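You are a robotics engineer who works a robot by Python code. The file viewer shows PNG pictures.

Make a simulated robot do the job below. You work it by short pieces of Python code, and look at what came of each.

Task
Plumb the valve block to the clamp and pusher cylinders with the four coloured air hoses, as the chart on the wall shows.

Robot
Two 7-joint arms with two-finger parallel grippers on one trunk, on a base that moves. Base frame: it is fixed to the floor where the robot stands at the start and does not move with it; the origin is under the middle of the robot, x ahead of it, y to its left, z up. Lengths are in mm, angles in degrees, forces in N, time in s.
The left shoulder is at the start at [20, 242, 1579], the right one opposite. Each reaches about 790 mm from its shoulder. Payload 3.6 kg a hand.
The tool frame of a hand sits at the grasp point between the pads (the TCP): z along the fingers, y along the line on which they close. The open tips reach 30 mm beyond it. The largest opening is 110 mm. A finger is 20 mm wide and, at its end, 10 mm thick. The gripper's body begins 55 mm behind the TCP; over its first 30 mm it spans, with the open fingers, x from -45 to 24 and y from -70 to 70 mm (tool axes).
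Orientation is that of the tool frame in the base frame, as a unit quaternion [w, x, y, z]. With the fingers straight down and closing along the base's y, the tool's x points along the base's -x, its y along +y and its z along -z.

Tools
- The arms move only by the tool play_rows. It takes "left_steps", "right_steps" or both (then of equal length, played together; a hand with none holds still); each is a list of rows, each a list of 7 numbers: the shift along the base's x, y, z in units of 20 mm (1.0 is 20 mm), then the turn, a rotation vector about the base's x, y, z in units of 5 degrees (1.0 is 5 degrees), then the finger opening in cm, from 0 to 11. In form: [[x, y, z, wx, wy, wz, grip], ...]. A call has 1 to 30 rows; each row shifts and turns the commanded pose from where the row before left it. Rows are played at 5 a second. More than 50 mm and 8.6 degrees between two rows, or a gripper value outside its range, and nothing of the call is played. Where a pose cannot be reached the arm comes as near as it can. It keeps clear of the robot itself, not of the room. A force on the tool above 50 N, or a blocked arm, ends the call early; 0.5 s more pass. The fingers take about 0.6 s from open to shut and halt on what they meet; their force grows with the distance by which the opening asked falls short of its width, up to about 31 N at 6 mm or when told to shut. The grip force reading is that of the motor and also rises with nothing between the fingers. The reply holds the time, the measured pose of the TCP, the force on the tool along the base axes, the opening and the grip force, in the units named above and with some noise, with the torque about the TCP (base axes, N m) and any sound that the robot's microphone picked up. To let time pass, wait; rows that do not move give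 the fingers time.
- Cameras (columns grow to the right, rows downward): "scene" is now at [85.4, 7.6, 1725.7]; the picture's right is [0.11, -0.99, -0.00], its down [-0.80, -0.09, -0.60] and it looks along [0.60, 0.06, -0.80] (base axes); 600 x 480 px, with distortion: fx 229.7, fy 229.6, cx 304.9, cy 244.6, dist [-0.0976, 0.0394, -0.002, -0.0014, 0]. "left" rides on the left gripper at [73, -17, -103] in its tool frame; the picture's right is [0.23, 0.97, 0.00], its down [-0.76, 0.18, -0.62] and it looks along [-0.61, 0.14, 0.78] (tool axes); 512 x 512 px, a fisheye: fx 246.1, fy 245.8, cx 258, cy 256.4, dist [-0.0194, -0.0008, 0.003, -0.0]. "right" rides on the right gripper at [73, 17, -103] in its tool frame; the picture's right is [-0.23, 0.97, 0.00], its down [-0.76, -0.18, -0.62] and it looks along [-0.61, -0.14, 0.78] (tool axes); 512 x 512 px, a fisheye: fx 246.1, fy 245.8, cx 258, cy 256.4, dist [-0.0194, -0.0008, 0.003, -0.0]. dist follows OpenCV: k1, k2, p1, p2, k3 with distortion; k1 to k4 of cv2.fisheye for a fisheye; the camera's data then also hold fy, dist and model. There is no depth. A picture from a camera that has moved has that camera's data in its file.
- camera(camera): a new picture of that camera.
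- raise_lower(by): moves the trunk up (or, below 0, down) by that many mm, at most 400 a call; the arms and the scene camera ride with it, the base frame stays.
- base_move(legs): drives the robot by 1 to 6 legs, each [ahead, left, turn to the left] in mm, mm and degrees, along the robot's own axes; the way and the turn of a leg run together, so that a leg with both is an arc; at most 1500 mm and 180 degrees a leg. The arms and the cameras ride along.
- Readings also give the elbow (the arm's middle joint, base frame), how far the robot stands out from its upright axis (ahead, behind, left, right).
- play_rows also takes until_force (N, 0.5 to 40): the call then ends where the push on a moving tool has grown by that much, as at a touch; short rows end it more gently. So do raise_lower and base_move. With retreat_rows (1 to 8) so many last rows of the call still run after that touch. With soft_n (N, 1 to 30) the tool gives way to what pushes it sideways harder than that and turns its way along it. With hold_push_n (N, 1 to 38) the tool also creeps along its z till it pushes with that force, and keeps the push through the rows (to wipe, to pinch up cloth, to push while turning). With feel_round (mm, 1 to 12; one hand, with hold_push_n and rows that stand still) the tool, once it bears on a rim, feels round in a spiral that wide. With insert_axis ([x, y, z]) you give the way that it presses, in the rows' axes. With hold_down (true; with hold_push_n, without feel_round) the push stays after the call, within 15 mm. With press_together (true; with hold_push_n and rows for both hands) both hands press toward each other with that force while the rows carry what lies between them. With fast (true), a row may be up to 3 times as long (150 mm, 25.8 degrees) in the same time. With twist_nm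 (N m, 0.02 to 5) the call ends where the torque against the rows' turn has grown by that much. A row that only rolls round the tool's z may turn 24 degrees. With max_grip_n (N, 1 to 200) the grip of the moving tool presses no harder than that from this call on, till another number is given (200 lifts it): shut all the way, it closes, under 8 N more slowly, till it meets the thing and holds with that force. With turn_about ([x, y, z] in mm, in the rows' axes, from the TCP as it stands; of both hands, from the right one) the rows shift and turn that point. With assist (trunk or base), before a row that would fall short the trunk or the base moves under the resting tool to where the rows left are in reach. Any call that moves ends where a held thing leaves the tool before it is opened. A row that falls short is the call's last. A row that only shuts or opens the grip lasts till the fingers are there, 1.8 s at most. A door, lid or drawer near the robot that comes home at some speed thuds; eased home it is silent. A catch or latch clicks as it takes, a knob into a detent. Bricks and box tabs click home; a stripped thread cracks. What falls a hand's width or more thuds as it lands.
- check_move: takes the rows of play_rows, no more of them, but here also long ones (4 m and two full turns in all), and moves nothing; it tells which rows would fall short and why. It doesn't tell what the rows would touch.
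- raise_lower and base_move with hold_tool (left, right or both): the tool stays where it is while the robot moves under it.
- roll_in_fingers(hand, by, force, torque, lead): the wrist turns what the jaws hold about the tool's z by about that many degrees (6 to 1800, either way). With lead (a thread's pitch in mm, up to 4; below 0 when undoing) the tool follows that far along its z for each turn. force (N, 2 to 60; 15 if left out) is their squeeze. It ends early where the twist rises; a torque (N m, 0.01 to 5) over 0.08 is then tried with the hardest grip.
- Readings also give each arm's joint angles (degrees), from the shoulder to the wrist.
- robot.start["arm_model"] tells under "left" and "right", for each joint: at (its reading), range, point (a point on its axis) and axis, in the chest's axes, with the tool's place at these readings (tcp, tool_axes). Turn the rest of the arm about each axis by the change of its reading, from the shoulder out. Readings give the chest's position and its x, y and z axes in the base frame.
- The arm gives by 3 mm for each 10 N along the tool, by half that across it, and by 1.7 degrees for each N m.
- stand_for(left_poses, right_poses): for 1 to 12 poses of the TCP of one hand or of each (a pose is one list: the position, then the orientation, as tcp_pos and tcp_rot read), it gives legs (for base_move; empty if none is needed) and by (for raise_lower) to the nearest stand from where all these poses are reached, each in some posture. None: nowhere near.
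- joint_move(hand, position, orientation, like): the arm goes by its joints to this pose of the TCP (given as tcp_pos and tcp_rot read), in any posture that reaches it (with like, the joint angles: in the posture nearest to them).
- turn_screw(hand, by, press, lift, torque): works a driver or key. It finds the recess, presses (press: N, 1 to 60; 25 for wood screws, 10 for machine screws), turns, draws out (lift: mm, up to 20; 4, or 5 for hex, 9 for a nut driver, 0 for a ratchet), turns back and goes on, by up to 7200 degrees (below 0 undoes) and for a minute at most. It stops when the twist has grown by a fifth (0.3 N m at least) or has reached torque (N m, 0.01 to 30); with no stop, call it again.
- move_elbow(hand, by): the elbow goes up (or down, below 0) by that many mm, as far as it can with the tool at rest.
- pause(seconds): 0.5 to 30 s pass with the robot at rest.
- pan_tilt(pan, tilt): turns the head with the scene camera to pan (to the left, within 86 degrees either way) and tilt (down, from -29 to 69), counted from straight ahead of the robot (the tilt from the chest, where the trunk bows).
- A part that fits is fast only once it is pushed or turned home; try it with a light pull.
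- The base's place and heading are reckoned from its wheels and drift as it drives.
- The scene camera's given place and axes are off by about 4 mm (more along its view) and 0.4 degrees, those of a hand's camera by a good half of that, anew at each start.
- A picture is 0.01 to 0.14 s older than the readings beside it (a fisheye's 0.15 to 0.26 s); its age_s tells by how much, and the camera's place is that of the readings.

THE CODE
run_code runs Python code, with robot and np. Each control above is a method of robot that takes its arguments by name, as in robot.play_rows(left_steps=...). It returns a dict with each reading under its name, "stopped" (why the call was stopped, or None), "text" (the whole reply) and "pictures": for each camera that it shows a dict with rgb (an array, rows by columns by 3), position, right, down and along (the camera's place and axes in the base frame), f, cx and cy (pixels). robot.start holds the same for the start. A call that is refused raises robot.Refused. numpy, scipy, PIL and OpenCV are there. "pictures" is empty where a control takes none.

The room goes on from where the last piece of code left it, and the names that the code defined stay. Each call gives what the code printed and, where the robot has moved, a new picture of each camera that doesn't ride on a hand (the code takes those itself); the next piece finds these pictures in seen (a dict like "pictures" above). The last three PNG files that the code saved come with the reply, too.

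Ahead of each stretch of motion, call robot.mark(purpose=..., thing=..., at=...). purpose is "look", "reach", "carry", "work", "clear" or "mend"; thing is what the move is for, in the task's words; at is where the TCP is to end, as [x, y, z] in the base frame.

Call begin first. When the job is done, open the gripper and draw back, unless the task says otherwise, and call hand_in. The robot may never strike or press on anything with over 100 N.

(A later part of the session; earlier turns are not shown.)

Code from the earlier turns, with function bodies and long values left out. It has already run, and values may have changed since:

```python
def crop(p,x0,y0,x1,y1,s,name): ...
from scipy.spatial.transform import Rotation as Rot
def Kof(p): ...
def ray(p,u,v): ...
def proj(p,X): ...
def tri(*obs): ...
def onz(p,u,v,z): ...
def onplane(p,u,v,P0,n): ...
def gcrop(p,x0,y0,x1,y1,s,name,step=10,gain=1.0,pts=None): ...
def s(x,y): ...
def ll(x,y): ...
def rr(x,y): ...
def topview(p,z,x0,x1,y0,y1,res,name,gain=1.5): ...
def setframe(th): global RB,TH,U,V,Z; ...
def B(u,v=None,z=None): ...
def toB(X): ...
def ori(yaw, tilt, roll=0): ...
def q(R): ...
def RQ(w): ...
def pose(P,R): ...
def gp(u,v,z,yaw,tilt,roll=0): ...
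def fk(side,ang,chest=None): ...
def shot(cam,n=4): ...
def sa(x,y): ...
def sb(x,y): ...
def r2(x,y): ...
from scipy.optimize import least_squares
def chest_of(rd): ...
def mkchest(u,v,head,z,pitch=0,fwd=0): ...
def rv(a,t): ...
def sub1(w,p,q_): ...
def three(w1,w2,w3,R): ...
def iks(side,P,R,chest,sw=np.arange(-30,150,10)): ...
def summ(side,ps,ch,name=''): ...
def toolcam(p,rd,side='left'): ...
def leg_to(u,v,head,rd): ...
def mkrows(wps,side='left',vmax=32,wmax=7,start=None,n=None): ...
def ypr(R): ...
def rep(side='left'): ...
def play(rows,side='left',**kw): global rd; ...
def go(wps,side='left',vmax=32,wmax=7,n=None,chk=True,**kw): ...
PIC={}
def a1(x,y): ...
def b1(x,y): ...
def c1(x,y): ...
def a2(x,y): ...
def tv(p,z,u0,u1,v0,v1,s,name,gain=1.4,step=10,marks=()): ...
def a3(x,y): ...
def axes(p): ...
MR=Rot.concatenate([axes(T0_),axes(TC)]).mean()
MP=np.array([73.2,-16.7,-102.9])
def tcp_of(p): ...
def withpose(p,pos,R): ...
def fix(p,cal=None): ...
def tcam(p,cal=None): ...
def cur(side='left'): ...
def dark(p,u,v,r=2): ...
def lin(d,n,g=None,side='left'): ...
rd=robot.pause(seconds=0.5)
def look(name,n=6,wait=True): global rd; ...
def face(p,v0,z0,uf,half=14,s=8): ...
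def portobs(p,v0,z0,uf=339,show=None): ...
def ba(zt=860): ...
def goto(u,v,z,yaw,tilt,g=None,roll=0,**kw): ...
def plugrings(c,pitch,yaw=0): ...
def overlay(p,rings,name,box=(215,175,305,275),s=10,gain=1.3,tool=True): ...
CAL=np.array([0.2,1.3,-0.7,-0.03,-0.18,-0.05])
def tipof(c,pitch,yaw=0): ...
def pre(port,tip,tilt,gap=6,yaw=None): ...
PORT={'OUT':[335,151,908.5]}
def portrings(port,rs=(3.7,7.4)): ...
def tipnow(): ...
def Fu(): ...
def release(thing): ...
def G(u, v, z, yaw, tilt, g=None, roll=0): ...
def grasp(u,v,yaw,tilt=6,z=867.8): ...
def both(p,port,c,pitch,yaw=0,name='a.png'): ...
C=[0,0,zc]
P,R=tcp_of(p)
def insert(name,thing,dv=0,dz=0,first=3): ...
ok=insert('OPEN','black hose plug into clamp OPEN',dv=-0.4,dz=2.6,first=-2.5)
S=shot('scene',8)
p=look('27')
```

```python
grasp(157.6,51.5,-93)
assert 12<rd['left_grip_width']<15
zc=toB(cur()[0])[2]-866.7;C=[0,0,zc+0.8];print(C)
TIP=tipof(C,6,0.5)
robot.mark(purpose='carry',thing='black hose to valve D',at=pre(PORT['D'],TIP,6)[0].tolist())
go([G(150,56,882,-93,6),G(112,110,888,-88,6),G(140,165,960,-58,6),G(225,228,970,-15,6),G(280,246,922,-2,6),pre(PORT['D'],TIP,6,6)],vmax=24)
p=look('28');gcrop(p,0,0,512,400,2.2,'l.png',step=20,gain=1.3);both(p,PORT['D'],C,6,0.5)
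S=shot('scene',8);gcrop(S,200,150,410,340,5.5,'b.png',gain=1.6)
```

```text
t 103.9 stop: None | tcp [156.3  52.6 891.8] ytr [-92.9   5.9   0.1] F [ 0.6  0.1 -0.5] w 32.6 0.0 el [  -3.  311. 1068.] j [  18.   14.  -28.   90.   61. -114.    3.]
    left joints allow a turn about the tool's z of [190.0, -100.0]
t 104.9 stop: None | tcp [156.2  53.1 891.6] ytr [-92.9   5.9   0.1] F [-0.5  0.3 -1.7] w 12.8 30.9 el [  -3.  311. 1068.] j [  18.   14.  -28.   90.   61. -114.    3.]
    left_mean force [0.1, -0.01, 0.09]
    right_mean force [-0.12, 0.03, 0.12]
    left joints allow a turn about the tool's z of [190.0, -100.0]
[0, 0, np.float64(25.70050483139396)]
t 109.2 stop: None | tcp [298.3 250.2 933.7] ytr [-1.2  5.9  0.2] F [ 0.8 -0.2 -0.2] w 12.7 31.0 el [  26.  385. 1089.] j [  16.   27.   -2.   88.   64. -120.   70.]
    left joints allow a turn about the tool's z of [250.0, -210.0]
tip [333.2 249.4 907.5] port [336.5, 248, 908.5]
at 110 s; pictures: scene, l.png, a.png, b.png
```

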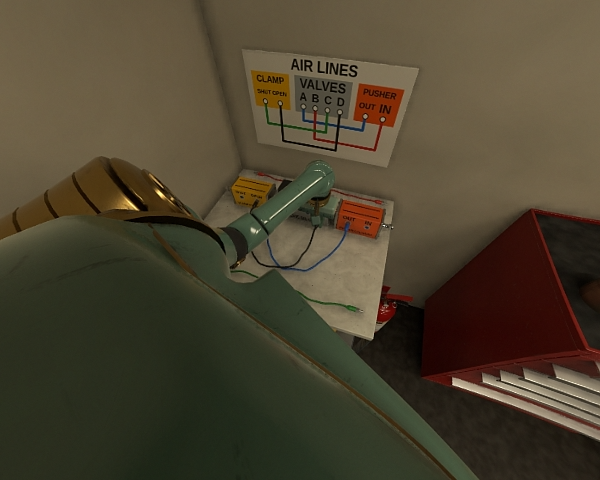

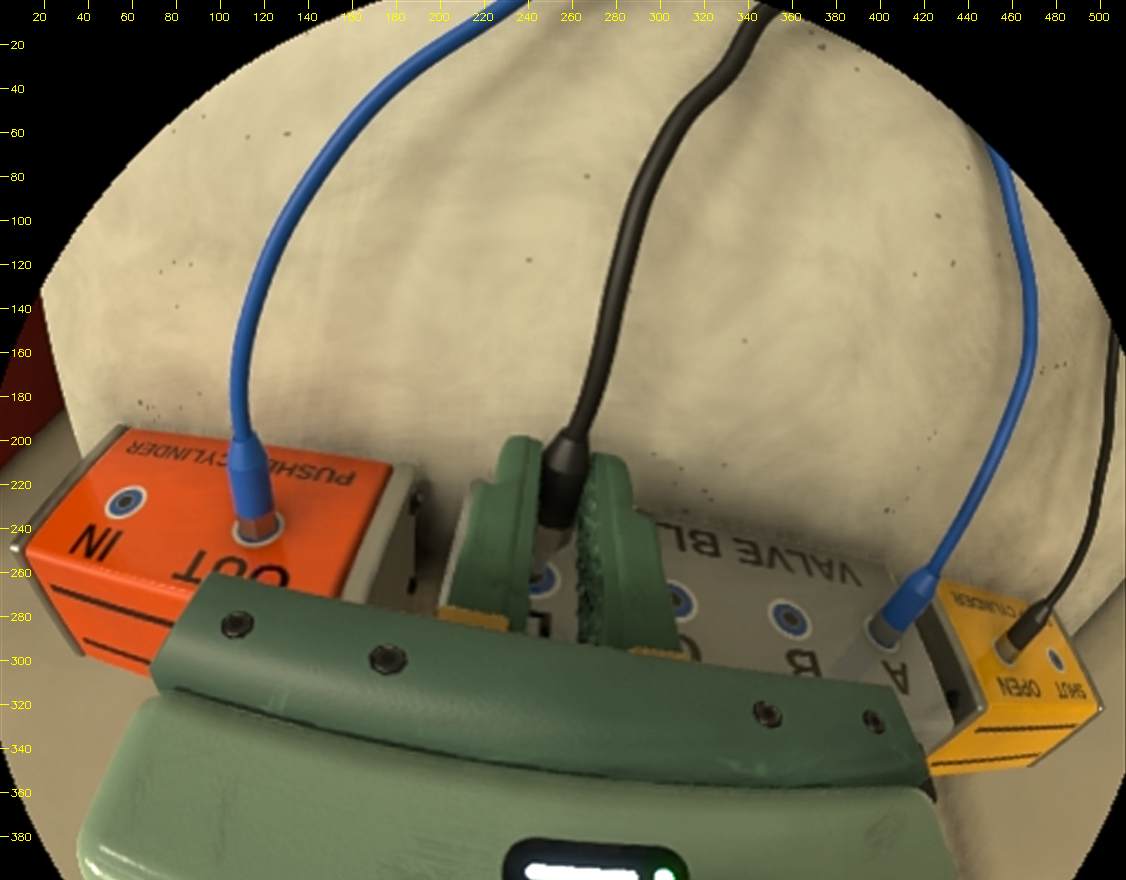

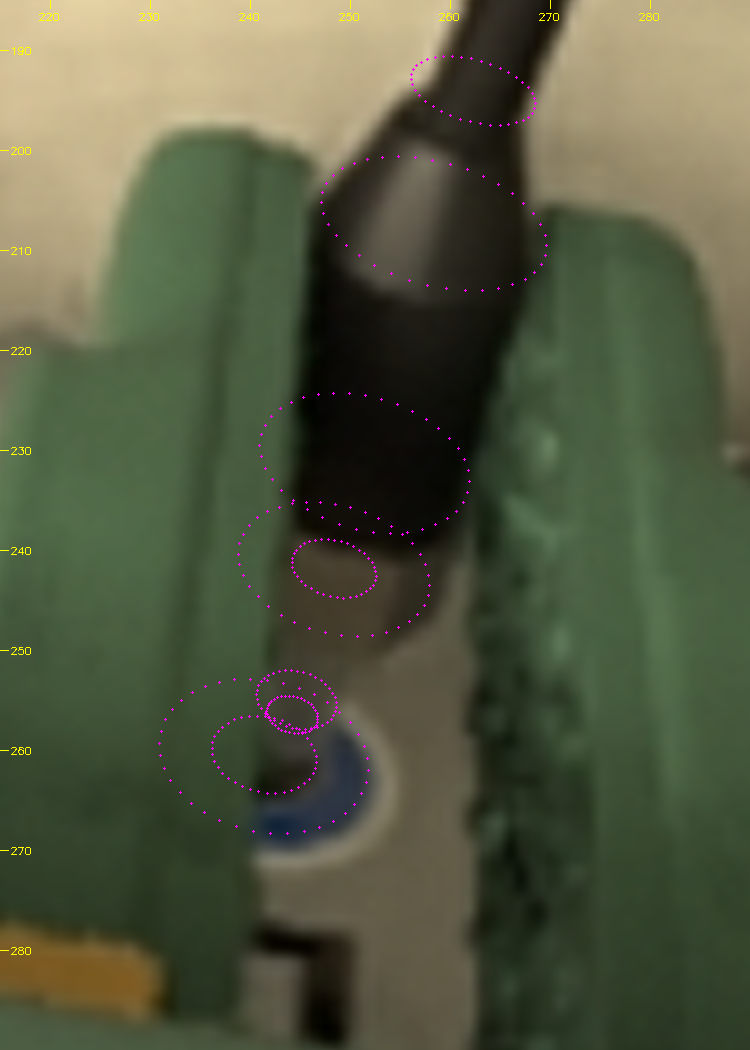

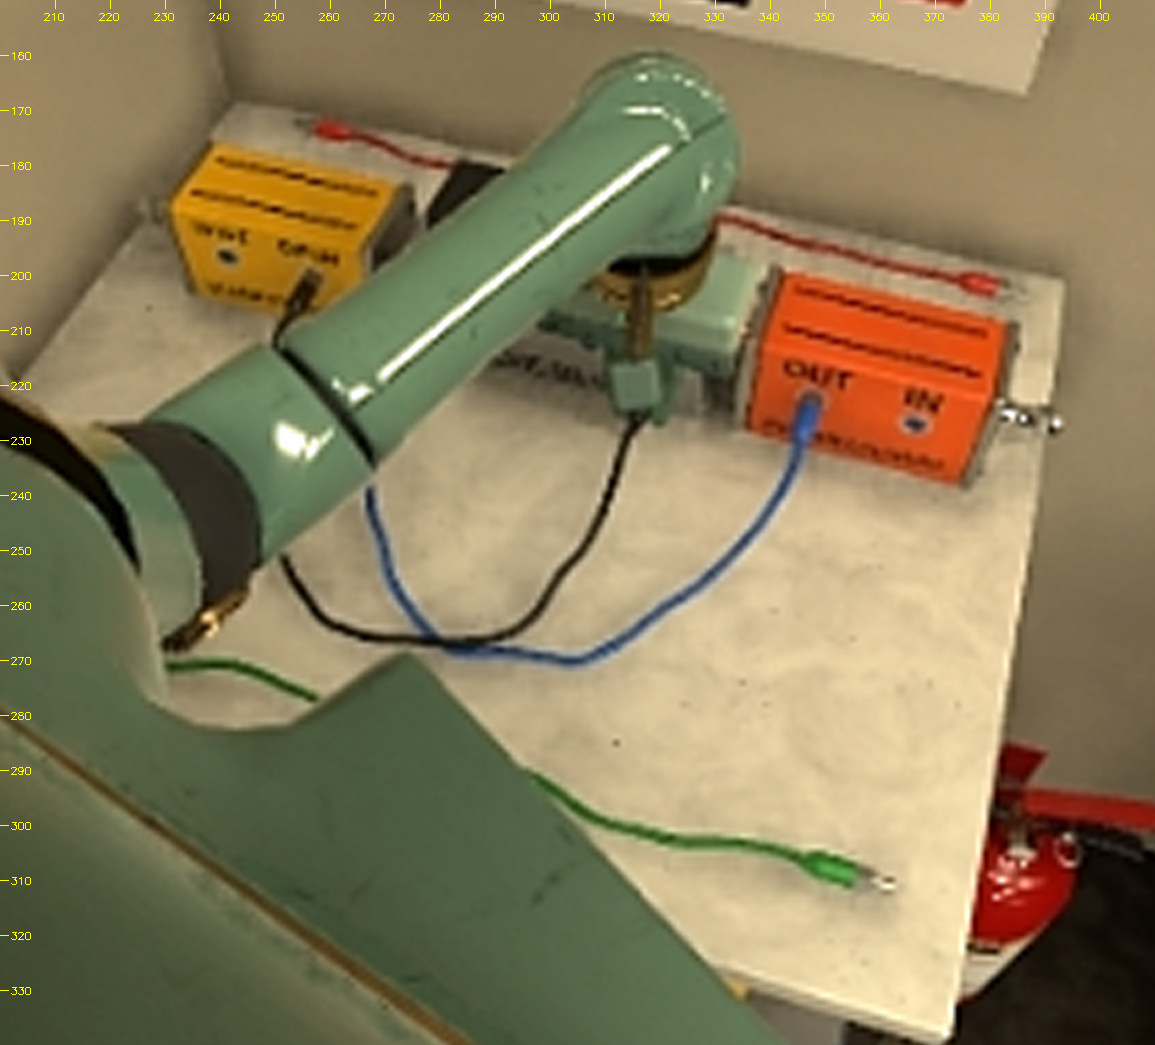

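```python
for n,o in dict(IN=-232.8,OUT=-168.6,D=-72.3,C=-24.1,B=24.1,A=72.3,OPEN=168.6,SHUT=232.8).items(): PORT[n]=[337.6+0.0145*o,320.5+o,908.0]
def locate(p,names):
    p=fix(p);P,R=tcp_of(p);ob=[]
    for n in names:
        o,i=portobs(p,PORT[n][1],908,uf=PORT[n][0]);ob.append((B(PORT[n]),o[1:]));print('  ',n,np.array(i),end='')
    Rc=Rot.from_rotvec(CAL[3:],degrees=True)*MR
    def f(x):
        R2=Rot.from_rotvec(x[3:],degrees=True)*R;c=withpose(p,P+x[:3]+R2.apply(MP+CAL[:3]),R2*Rc)
        return np.concatenate([x[:3]/1.5,x[3:]/0.15]+[(proj(c,X)[0]-uv)/0.3 for X,uv in ob])
    o=least_squares(f,np.zeros(6),loss='soft_l1');print('\n   corr',o.x[:3]@RB,'res',o.fun[6:]*.3)
    return P+o.x[:3],Rot.from_rotvec(o.x[3:],degrees=True)*R
for k,n,names in [('13','OUT',['IN','D','C','B','A','OPEN']),('15','OUT',['IN','D','C','B','A','OPEN']),('21','A',['D','C','B','OPEN','SHUT']),('22','A',['D','C','B','OPEN','SHUT']),('24','OPEN',['C','B','SHUT']),('25','OPEN',['C','B','SHUT']),('26','OPEN',['C','B','SHUT']),('28','D',['IN','B','SHUT'])]:
    P,R=locate(PIC[k],names);print(k,n,'port-TCP',np.array(PORT[n])-toB(P),'ypr',ypr(R),'port-grasp point',np.array(PORT[n])-toB(P+R.apply([-18,0,26])))
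```

```text
IN [ 88.5 908.6   7.4]   D [246.8 908.7   7.2]   C [294.6 908.6   7.1]   B [342.5 908.7   6.9]   A [390.8 909.    6.6]   OPEN [487.4 908.5   6.3]
   corr [-1.6  0.1  0.9] res [-0.1 -0.   0.1  0.   0.2  0.1  0.   0.  -0.2 -0.2 -0.2  0.1]
13 OUT port-TCP [ 40.   -0.6 -25.8] ypr [-0.8  5.8  0. ] port-grasp point [19.5 -0.3 -1.7]
   IN [ 89.8 910.9   7.4]   D [246.4 911.1   7. ]   C [293.7 911.    6.9]   B [341.2 910.9   6.8]   A [389.  911.2   6.5]   OPEN [484.7 910.5   6.2]
   corr [-2.4 -0.7 -0. ] res [-0.1  0.   0.2 -0.1  0.1 -0.   0.   0.  -0.2 -0.2 -0.1  0.2]
15 OUT port-TCP [ 19.9  -0.5 -26.4] ypr [-0.6  5.   0.1] port-grasp point [-0.3 -0.4 -2.1]
   D [250.6 909.1   7.2]   C [297.5 909.    7.2]   B [344.6 908.8   7.3]   OPEN [487.2 908.5   7.2]   SHUT [551.3 908.3   7.1]
   corr [-2.   0.6  1.1] res [-0.3 -0.1 -0.  -0.1  0.2  0.1  0.1  0.  -0.2 -0. ]
21 A port-TCP [ 45.5  -2.  -26.2] ypr [-1.   6.3 -0.1] port-grasp point [24.7 -1.6 -2.3]
   D [250.7 909.7   7.2]   C [298.  909.7   7.2]   B [345.3 909.6   7.3]   OPEN [488.3 909.5   7.2]   SHUT [552.3 909.4   7. ]
   corr [-1.3 -0.3 -0.1] res [-0.2 -0.  -0.  -0.   0.1  0.   0.1 -0.  -0.1  0. ]
22 A port-TCP [ 22.5  -0.7 -26.1] ypr [-0.9  6.7  0.1] port-grasp point [ 1.6 -0.4 -2.3]
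   C [297.  907.1   7.2]   B [344.8 907.    7.3]   SHUT [553.3 907.1   7.4]
   corr [-0.1 -0.1  1. ] res [-0.2 -0.   0.1  0.  -0.   0. ]
24 OPEN port-TCP [ 42.3  -1.3 -25.4] ypr [-0.5  6.1 -0.3] port-grasp point [21.6 -1.  -1.4]
   C [296.3 908.8   7.2]   B [343.8 908.7   7.3]   SHUT [551.9 908.4   7.3]
   corr [-0.4  1.2 -0.1] res [-0.1 -0.   0.1  0.   0.   0. ]
25 OPEN port-TCP [ 37.6  -1.3 -23.7] ypr [-0.4  5.6 -0.2] port-grasp point [17.1 -1.   0.4]
   C [298.  909.2   7.1]   B [345.  909.1   7.2]   SHUT [550.6 908.6   7.3]
   corr [-1.5  1.7  1. ] res [-0.1 -0.1  0.1 -0.   0.   0. ]
26 OPEN port-TCP [ 23.6  -0.5 -26.6] ypr [-0.6  5.8 -0.3] port-grasp point [ 3.  -0.2 -2.6]
   IN [ 92.5 909.1   7.2]   B [342.5 910.1   7.2]   SHUT [548.4 910.9   6.4]
   corr [-3.1 -0.4  1.2] res [-0.1 -0.   0.2  0.  -0.2 -0.1]
28 D port-TCP [ 41.6  -1.7 -26.4] ypr [-1.3  5.9 -0.1] port-grasp point [21.  -1.2 -2.4]
at 110 s; pictures: none, as the robot has not moved
```

```python
def insert(name,thing,dv=0,dz=0,first=2):
    port=PORT[name];t=tipnow();P,R=cur()
    robot.mark(purpose='work',thing=thing,at=(P+np.array([port[0]+14.3-t[0],dv,dz])@RB.T).tolist())
    d=port[0]+10-t[0]-first
    play(lin([first,dv,dz],1 if first>0 else 2)+lin([d,-0.014*d,0],int(np.ceil(d/3.2))),until_force=8);t=tipnow();print('tip',t)
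    if t[0]<port[0]+4: print('NOT IN');return False
    snap='snap' in str(rd.get('heard',''))
    d=port[0]+14.3-t[0]+8
    play(lin([d,-0.014*d,0],6),until_force=23);t=tipnow();print('tip',t);snap|='snap' in str(rd.get('heard',''))
    if not snap: print('NO SNAP');return False
    play(lin([-(5.5-Fu())/2.35,0,0],3));print('tip',tipnow(),'pull',Fu())
    return Fu()>2.5
ok=insert('D','black hose plug into valve D',dv=-0.9,dz=0.3,first=1);print(ok)
p=look('29',wait=False);gcrop(p,215,185,295,295,6,'a.png',gain=1.8)
tv(PIC['23'],867,10,130,520,660,6,'b.png')
```

```text
t 111.1 stop: None | tcp [309.4 248.2 933. ] ytr [-1.   5.6  0.1] F [-4.6  1.8 -3.8] w 12.7 31.6 el [  35.  379. 1095.] j [  19.   27.   -2.   84.   64. -118.   68.]
    left joints allow a turn about the tool's z of [250.0, -200.0]
tip [344.4 247.4 907.2]
t 112.6 stop: None | tcp [316.4 247.9 932.4] ytr [-0.9  4.8  0. ] F [-22.7   3.1   1.6] w 12.7 30.8 el [  45.  373. 1099.] j [  22.   27.   -3.   81.   64. -118.   67.]
    left joints allow a turn about the tool's z of [240.0, -200.0]
    heard snap
tip [351.1 247.1 906.1]
t 113.7 stop: None | tcp [314.7 248.1 932.6] ytr [-0.7  6.   0.2] F [ 7.4  3.1 -3.6] w 12.7 31.3 el [  40.  377. 1097.] j [  20.   27.   -2.   83.   63. -117.   68.]
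    left joints allow a turn about the tool's z of [250.0, -200.0]
tip [349.9 247.4 907. ] pull 7.442705660699773
True
at 114 s; pictures: scene, a.png, b.png
```

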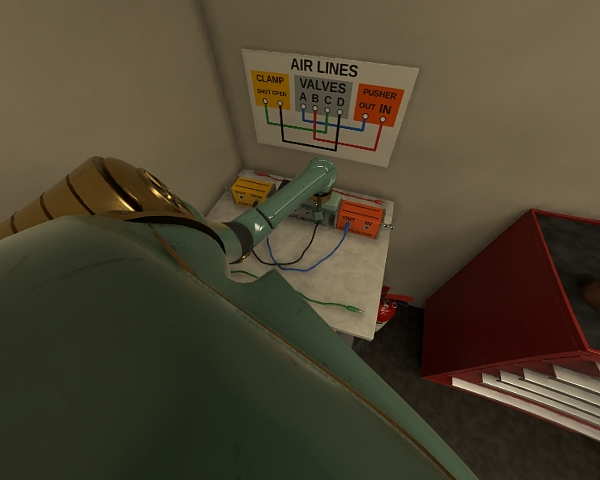

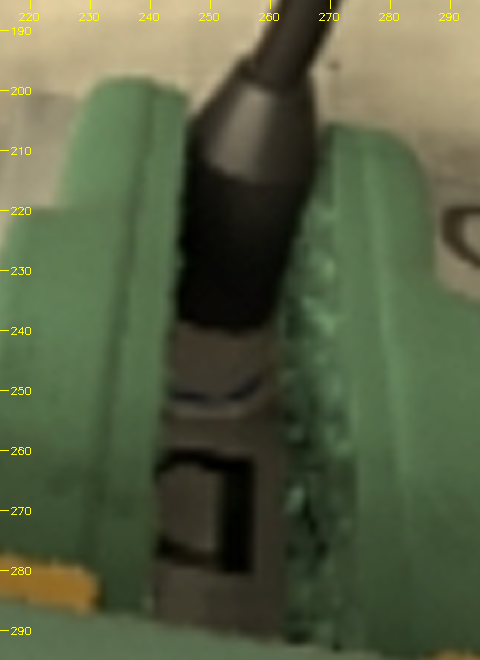

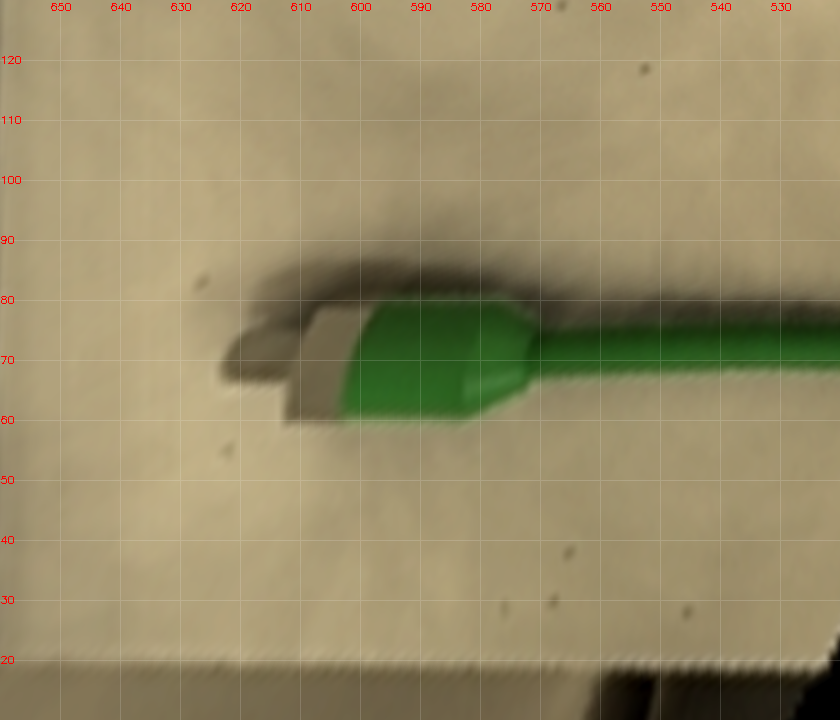

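```python
release('black hose at valve D')
robot.mark(purpose='reach',thing='green hose, left plug',at=G(70,588,867.8,90,6)[0].tolist())
go([G(280,290,955,8,6,3.0),G(95,555,925,80,6,3.4),G(70,587,886,90,6,3.4)])
p=look('30');tv(p,867,10,130,520,660,7,'b.png');gcrop(p,0,0,512,400,2.2,'l.png',step=20,gain=1.2)
```

```text
t 115.3 stop: None | tcp [304.  249.5 964. ] ytr [-0.6  6.1  0.1] F [ 0.  -0.4  0. ] w 26.6 0.0 el [  35.  383. 1095.] j [  19.   27.   -0.   91.   69. -127.   75.]
    left joints allow a turn about the tool's z of [250.0, -210.0]
t 118.8 stop: None | tcp [ 69.1 583.1 909.5] ytr [89.6  6.  -0.1] F [-0.   0.1  0. ] w 33.6 0.1 el [-198.  461. 1087.] j [ -28.   12.   58.  106.   66. -118.  111.]
    left joints allow a turn about the tool's z of [300.0, -360.0]
at 119 s; pictures: scene, b.png, l.png
```

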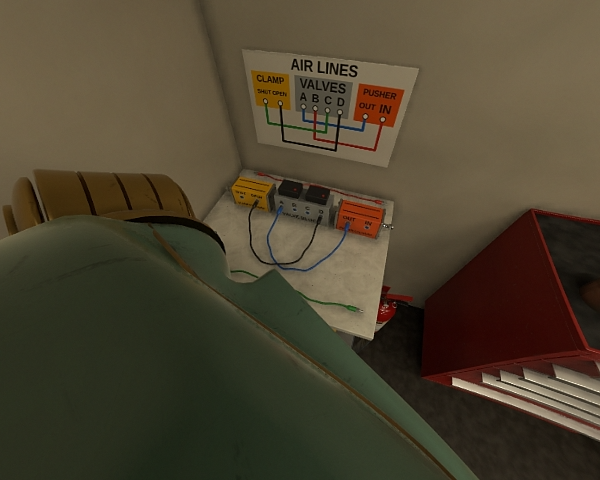

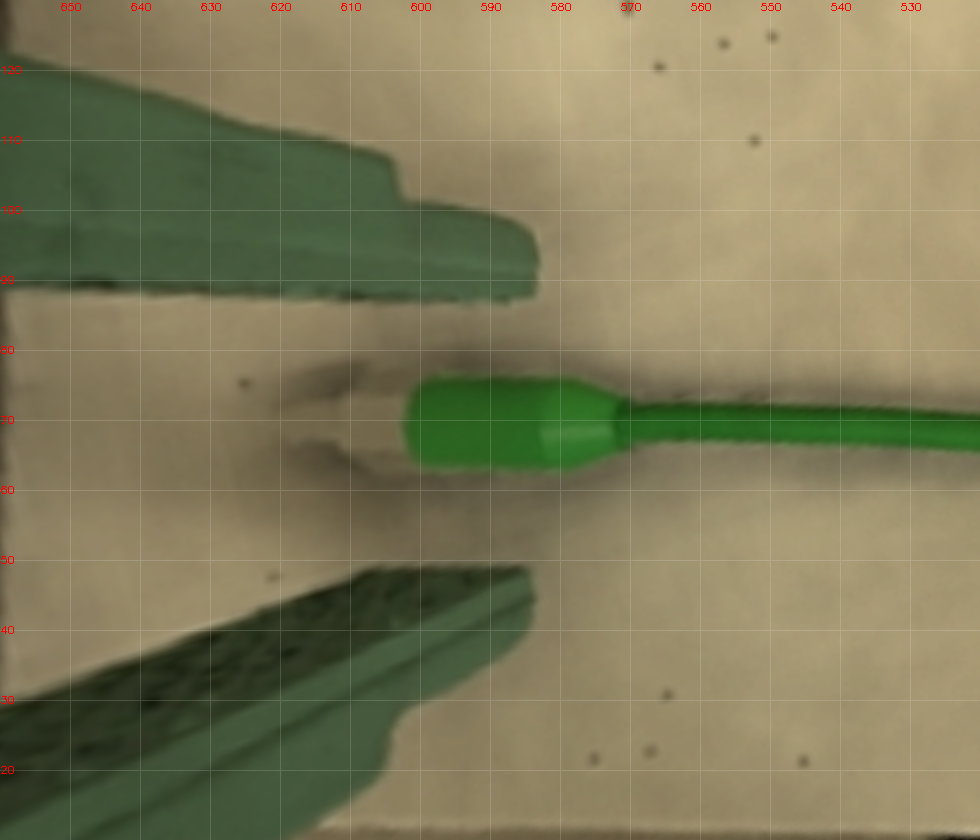

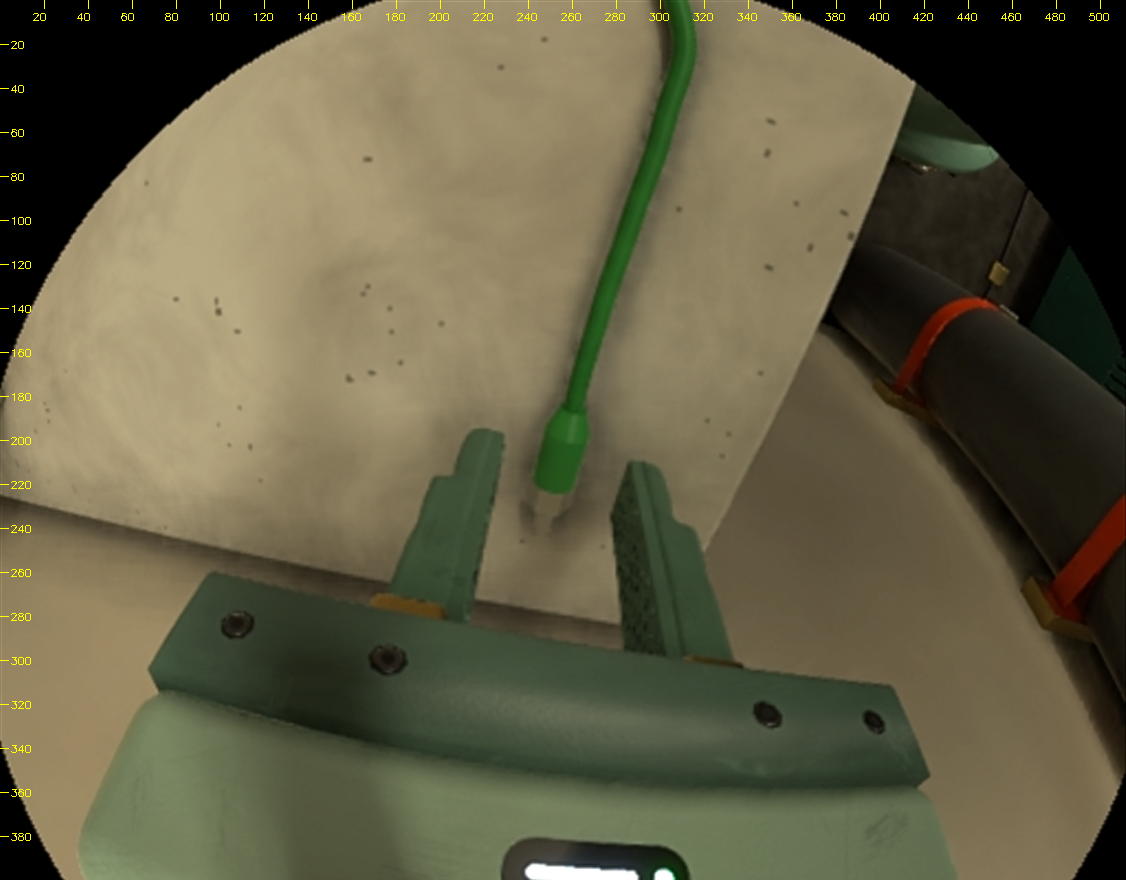

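```python
grasp(69.5,587.7,90)
assert 12<rd['left_grip_width']<15
zc=toB(cur()[0])[2]-866.7;print(zc);C=[0,0,25]
TIP=tipof(C,6,0.5)
robot.mark(purpose='carry',thing='green hose to clamp SHUT',at=pre(PORT['SHUT'],TIP,6)[0].tolist())
go([G(74,584,905,86,6),G(135,568,990,55,6),G(230,557,975,20,6),G(285,554,922,2,6),pre(PORT['SHUT'],TIP,6,7)],vmax=26)
p=look('31');gcrop(p,0,0,512,400,2.2,'l.png',step=20,gain=1.3);both(p,PORT['SHUT'],C,6,0.5)
S=shot('scene',8);gcrop(S,200,150,410,340,5.5,'b.png',gain=1.6)
```

```text
t 120.5 stop: None | tcp [ 71.2 584.6 891.7] ytr [89.9  6.1 -0.1] F [ 1.4 -0.5  0. ] w 33.6 0.0 el [-200.  458. 1083.] j [ -27.   12.   57.  103.   62. -113.  108.]
    left joints allow a turn about the tool's z of [300.0, -200.0]
t 121.5 stop: None | tcp [ 69.7 584.7 891.6] ytr [90.   6.1 -0.2] F [-0.3 -1.1  0.2] w 12.4 31.4 el [-197.  460. 1084.] j [ -27.   12.   57.  103.   62. -113.  108.]
    left_mean force [-0.17, 0.19, 0.02]
    right_mean force [-0.09, -0.1, -0.06]
    left joints allow a turn about the tool's z of [300.0, -200.0]
24.942711960062866
t 125.2 stop: None | tcp [297.5 554.  935. ] ytr [-0.5  5.9 -0.2] F [-0.2 -0.5 -0.7] w 12.4 30.8 el [  -3.  498. 1131.] j [   0.   42.   34.   70.   69. -106.   25.]
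    left joints allow a turn about the tool's z of [200.0, -230.0]
tip [332.4 553.2 909.9] port [340.97560000000004, 553.3, 908.0]
at 126 s; pictures: scene, l.png, a.png, b.png
```

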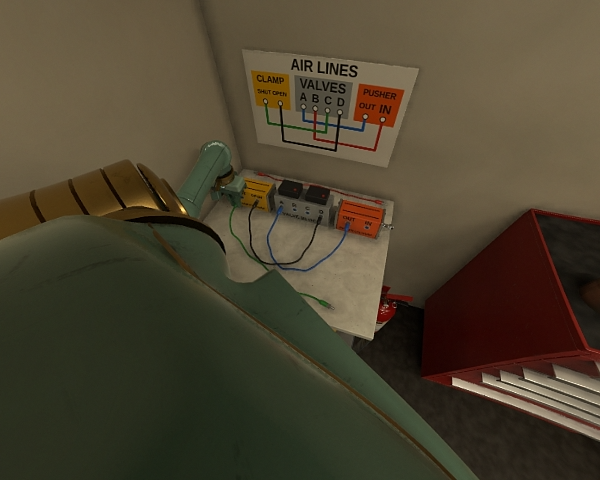

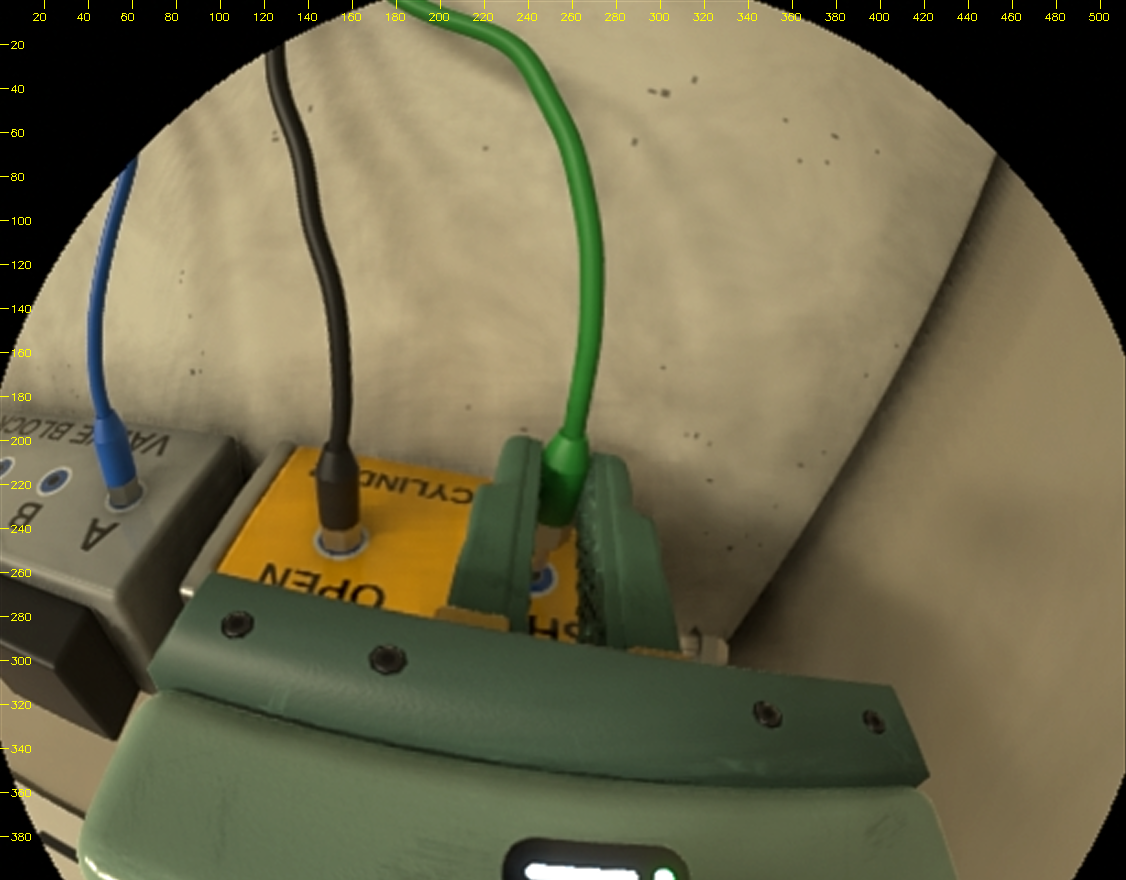

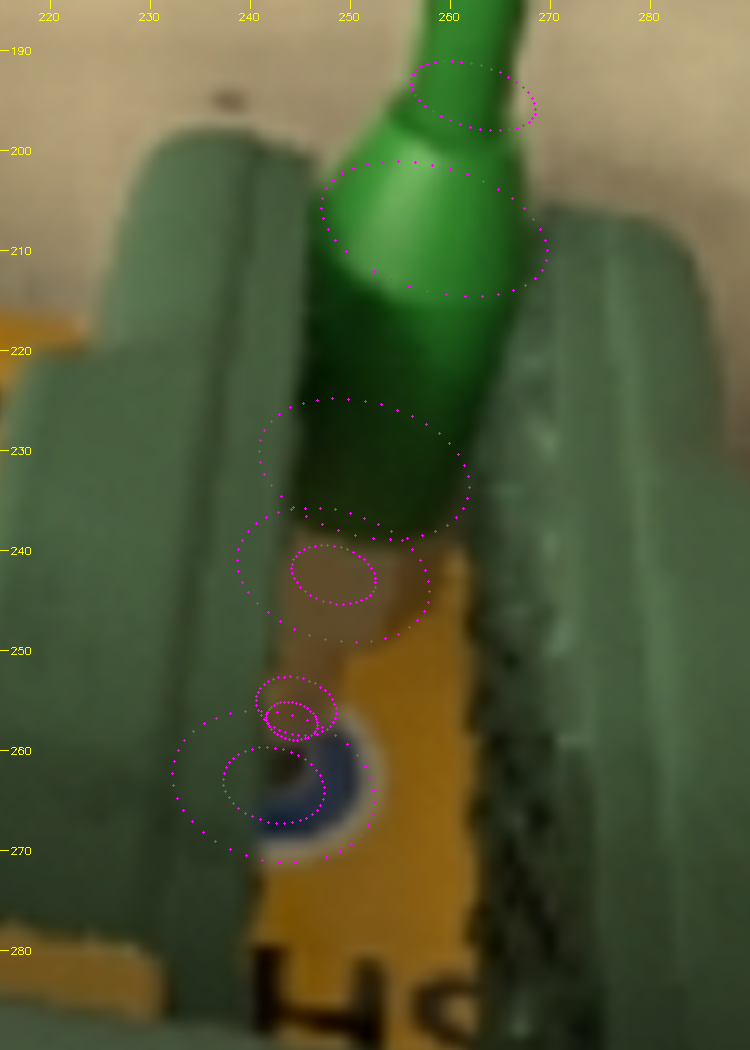

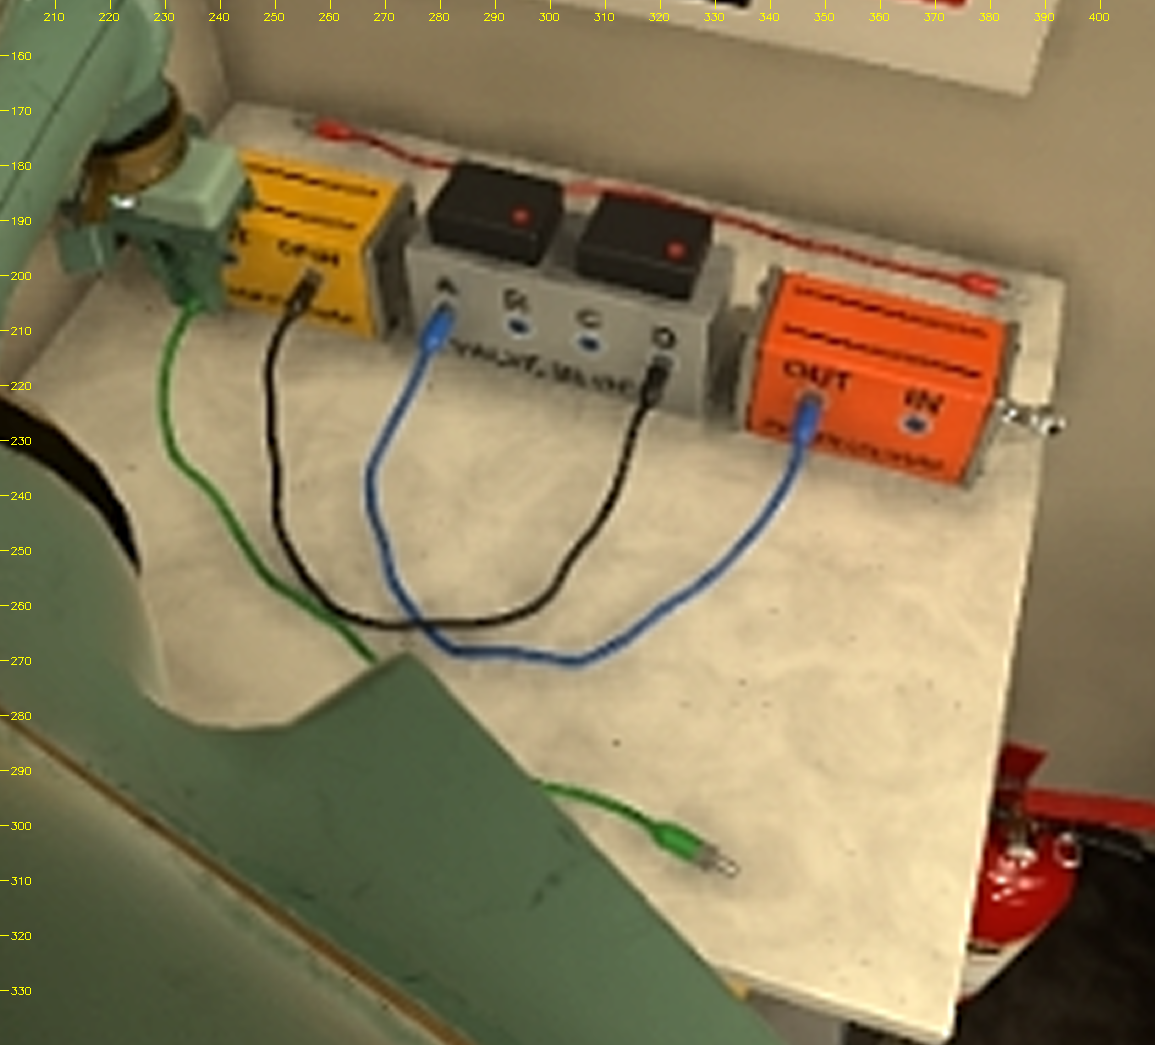

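```python
def locate(p,names,extra=()):
    p=fix(p);P,R=tcp_of(p);ob=[(B(PORT[n]),np.array(uv)) for n,uv in extra]
    for n in names:
        o,i=portobs(p,PORT[n][1],908,uf=PORT[n][0]);ob.append((B(PORT[n]),o[1:]));print('  ',n,np.array(i),end='')
    Rc=Rot.from_rotvec(CAL[3:],degrees=True)*MR
    def f(x):
        R2=Rot.from_rotvec(x[3:],degrees=True)*R;c=withpose(p,P+x[:3]+R2.apply(MP+CAL[:3]),R2*Rc)
        return np.concatenate([x[:3]/1.5,x[3:]/0.15]+[(proj(c,X)[0]-uv)/0.3 for X,uv in ob])
    o=least_squares(f,np.zeros(6),loss='soft_l1');print('\n   corr',o.x[:3]@RB,'res',o.fun[6:]*.3)
    return P+o.x[:3],Rot.from_rotvec(o.x[3:],degrees=True)*R
def off(k,n,names,edge=None):
    P,R=locate(PIC[k],names,[(n,(edge[0]-13,edge[1]-9.9))] if edge else ());e=np.array(PORT[n])-toB(P+R.apply([-18,0,26]));print(k,n,'port-grasp point',e,'-> dv %.1f dz %.1f'%(e[1]+.3+.014*e[0],e[2]+2.2));return e
off('31','SHUT',['B'],(253.8,271.6));off('28','D',['IN','B','SHUT'],(254.7,271.7));off('24','OPEN',['C','B','SHUT'],(254.3,273.3));off('29','D',['IN','B','SHUT'])
```

```text
B [342.3 905.8   7.1]
   corr [0.3 1.3 1.2] res [ 0.  -0.  -0.   0.1]
31 SHUT port-grasp point [22.8 -1.5 -4.1] -> dv -0.9 dz -1.9
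   IN [ 92.5 909.1   7.2]   B [342.5 910.1   7.2]   SHUT [548.4 910.9   6.4]
   corr [-3.1 -0.2  1.2] res [ 0.1 -0.  -0.2 -0.   0.1  0.  -0.2 -0. ]
28 D port-grasp point [21.  -1.4 -2.4] -> dv -0.8 dz -0.2
   C [297.  907.1   7.2]   B [344.8 907.    7.3]   SHUT [553.3 907.1   7.4]
   corr [-0.1  0.1  1. ] res [ 0.2 -0.1 -0.2 -0.   0.   0.  -0.1  0.1]
24 OPEN port-grasp point [21.6 -1.1 -1.4] -> dv -0.5 dz 0.8
   IN [ 90.  908.6   7.2]   B [342.7 909.    7.1]   SHUT [551.7 909.4   6.4]
   corr [-1.5  0.6  0.9] res [-0.1 -0.   0.2  0.  -0.3 -0.1]
29 D port-grasp point [ 2.7 -0.2 -1.5] -> dv 0.2 dz 0.7
at 126 s; pictures: none, as the robot has not moved
```

```python
ok=insert('SHUT','green hose plug into clamp SHUT',dv=-0.8,dz=-1.5,first=2.5);print(ok)
p=look('32',wait=False);gcrop(p,215,185,295,295,6,'a.png',gain=1.8)
S=shot('scene',8);tv(S,866,0,200,60,300,4,'c.png',step=10,gain=1.5)
```

```text
t 127.2 stop: stopped in row 5 (left hand): the force on the tool changed by as much as was asked; the commanded pose now lies on the row's line, as far along as the tool got | tcp [303.8 553.2 930.3] ytr [-0.4  5.2 -0.1] F [-1.8  0.  -0.6] w 12.4 31.2 el [   5.  491. 1132.] j [   2.   42.   33.   67.   69. -106.   24.]
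    left joints allow a turn about the tool's z of [200.0, -220.0]
    stopped in row 5 (left hand) the force on the tool changed by as much as was asked; the commanded pose now lies on the row's line, as far along as the tool got
tip [338.6 552.6 904.9]
NOT IN
False
at 127 s; pictures: scene, a.png, c.png
```

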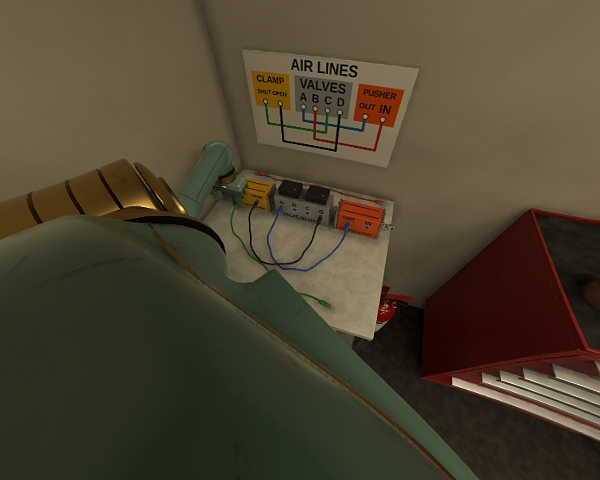

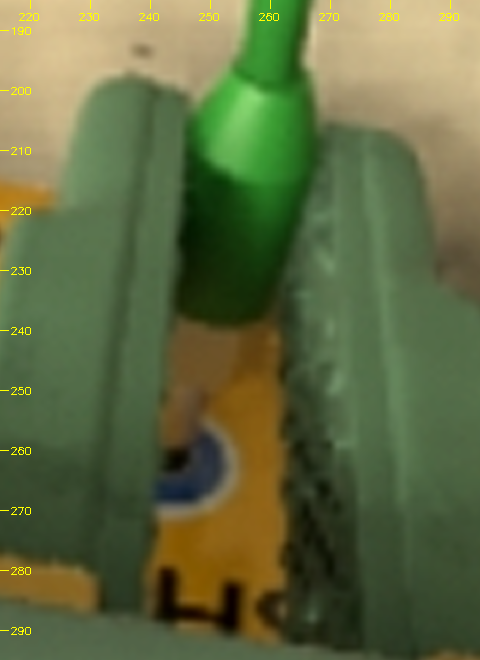

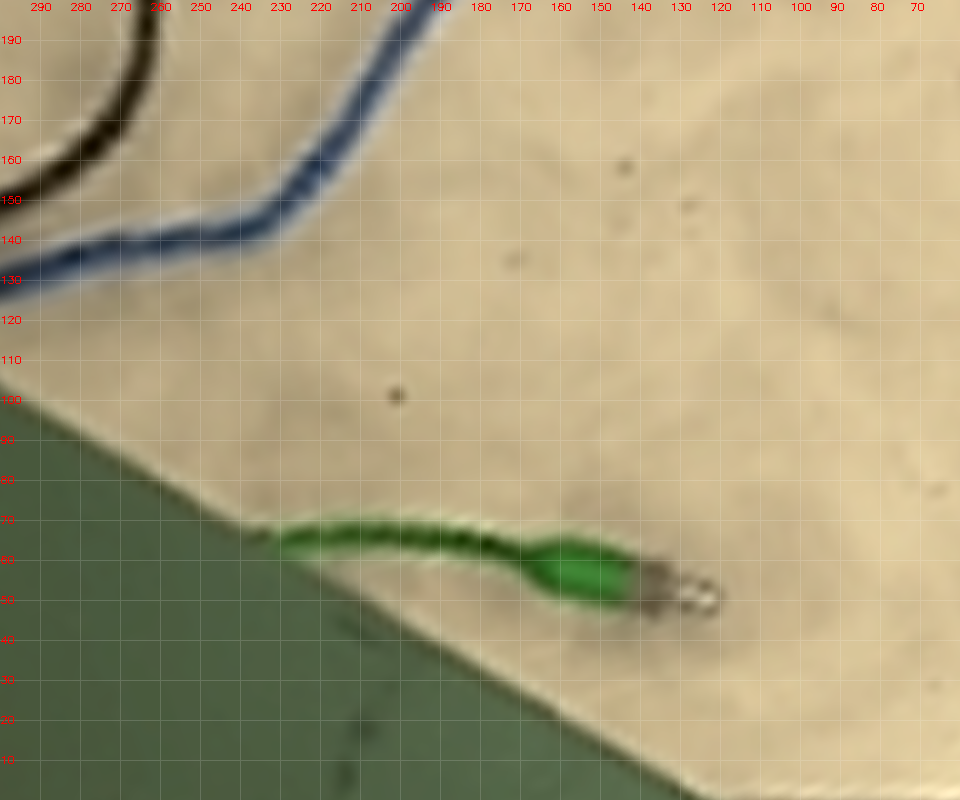

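```python
ok=insert('SHUT','green hose plug into clamp SHUT',dv=-0.5,dz=2.8,first=-2.2);print(ok)
p=look('33',wait=False);gcrop(p,215,185,295,295,6,'a.png',gain=1.8)
S=shot('scene',8);tv(S,866,0,200,60,300,4,'c.png',step=10,gain=1.5)
```

```text
t 129.3 stop: stopped in row 7 (left hand): the force on the tool changed by as much as was asked; the commanded pose now lies on the row's line, as far along as the tool got | tcp [311.6 551.8 935.6] ytr [-0.7  5.3  0.2] F [-3.1  0.6  1.2] w 12.4 30.5 el [  12.  491. 1138.] j [   4.   43.   31.   65.   68. -105.   24.]
    left joints allow a turn about the tool's z of [200.0, -220.0]
    stopped in row 7 (left hand) the force on the tool changed by as much as was asked; the commanded pose now lies on the row's line, as far along as the tool got
tip [346.4 551.1 910.4]
t 131.1 stop: stopped in row 6 (left hand): the force on the tool changed by as much as was asked; the commanded pose now lies on the row's line, as far along as the tool got | tcp [318.4 552.1 934.7] ytr [-0.7  4.8  0.2] F [-9.3  1.8  3.9] w 12.4 31.0 el [  22.  487. 1140.] j [   7.   44.   30.   62.   68. -105.   23.]
    left joints allow a turn about the tool's z of [200.0, -220.0]
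    heard snap
    stopped in row 6 (left hand) the force on the tool changed by as much as was asked; the commanded pose now lies on the row's line, as far along as the tool got
tip [353.  551.5 909.1]
t 131.9 stop: None | tcp [317.9 551.9 933.8] ytr [-0.5  6.   0.3] F [ 4.9  2.6 -0.6] w 12.4 30.7 el [  16.  489. 1137.] j [   5.   43.   31.   65.   68. -104.   23.]
    left joints allow a turn about the tool's z of [200.0, -220.0]
tip [353.1 551.4 909. ] pull 4.905416607837944
True
at 132 s; pictures: scene, a.png, c.png
```

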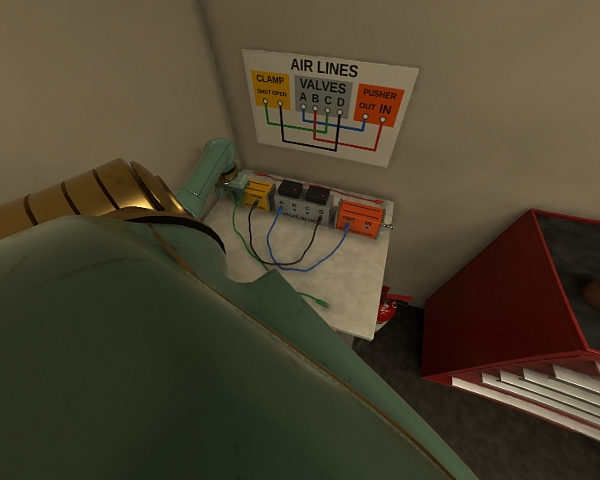

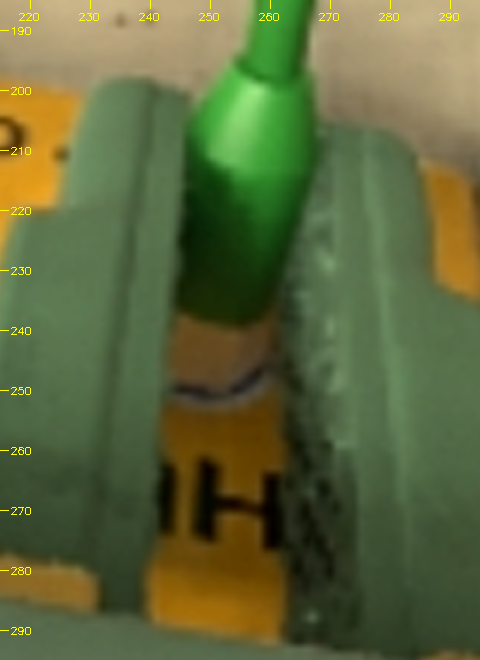

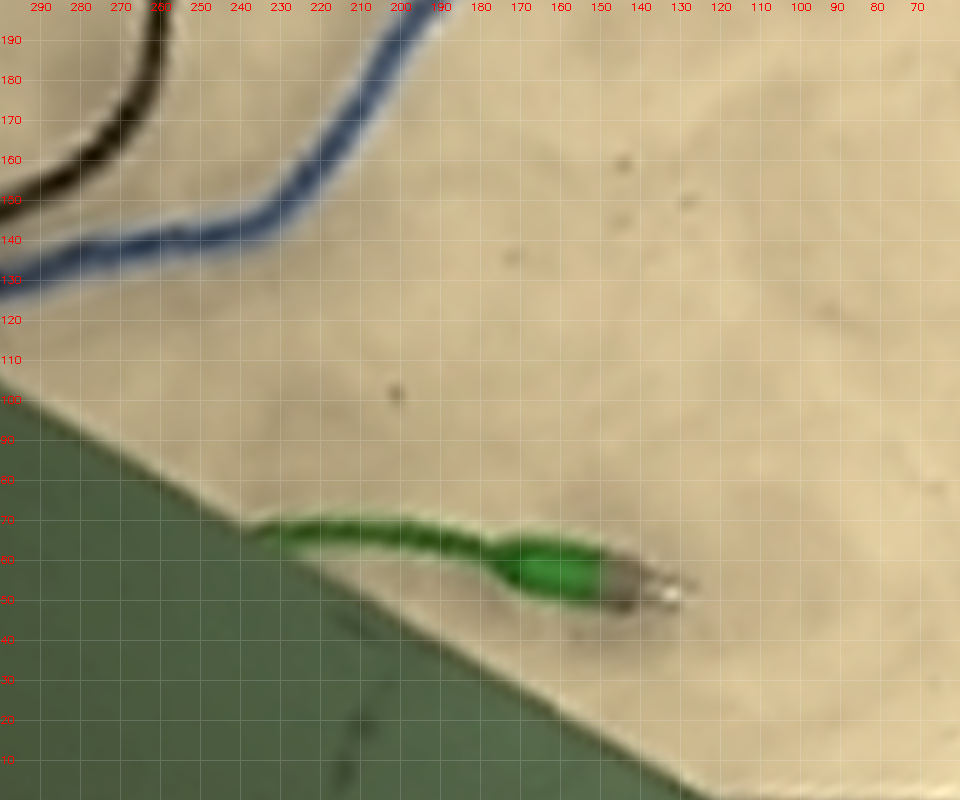

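```python
release('green hose at clamp SHUT')
robot.mark(purpose='reach',thing='green hose, right plug',at=G(55,163,867.8,-99,6)[0].tolist())
go([G(275,510,955,-10,6,3.0),G(80,200,915,-88,6,3.4),G(55,164,886,-99,6,3.4)])
p=look('34');tv(p,867,0,120,100,240,7,'b.png');gcrop(p,0,0,512,400,2.2,'l.png',step=20,gain=1.2)
```

```text
t 133.6 stop: None | tcp [304.2 550.7 964.4] ytr [-0.4  5.7  0.1] F [-0.6  0.3 -0.7] w 25.5 0.0 el [   0.  498. 1137.] j [   1.   43.   35.   73.   73. -113.   30.]
    left joints allow a turn about the tool's z of [200.0, -220.0]
t 137.3 stop: None | tcp [ 54.  167.2 910.9] ytr [-99.2   6.2   0.1] F [-0.4  0.6 -0.4] w 32.2 0.1 el [-109.  422. 1061.] j [ -10.   21.  -18.  122.   62. -122.    0.]
    left joints allow a turn about the tool's z of [190.0, -70.0]
at 138 s; pictures: scene, b.png, l.png
```

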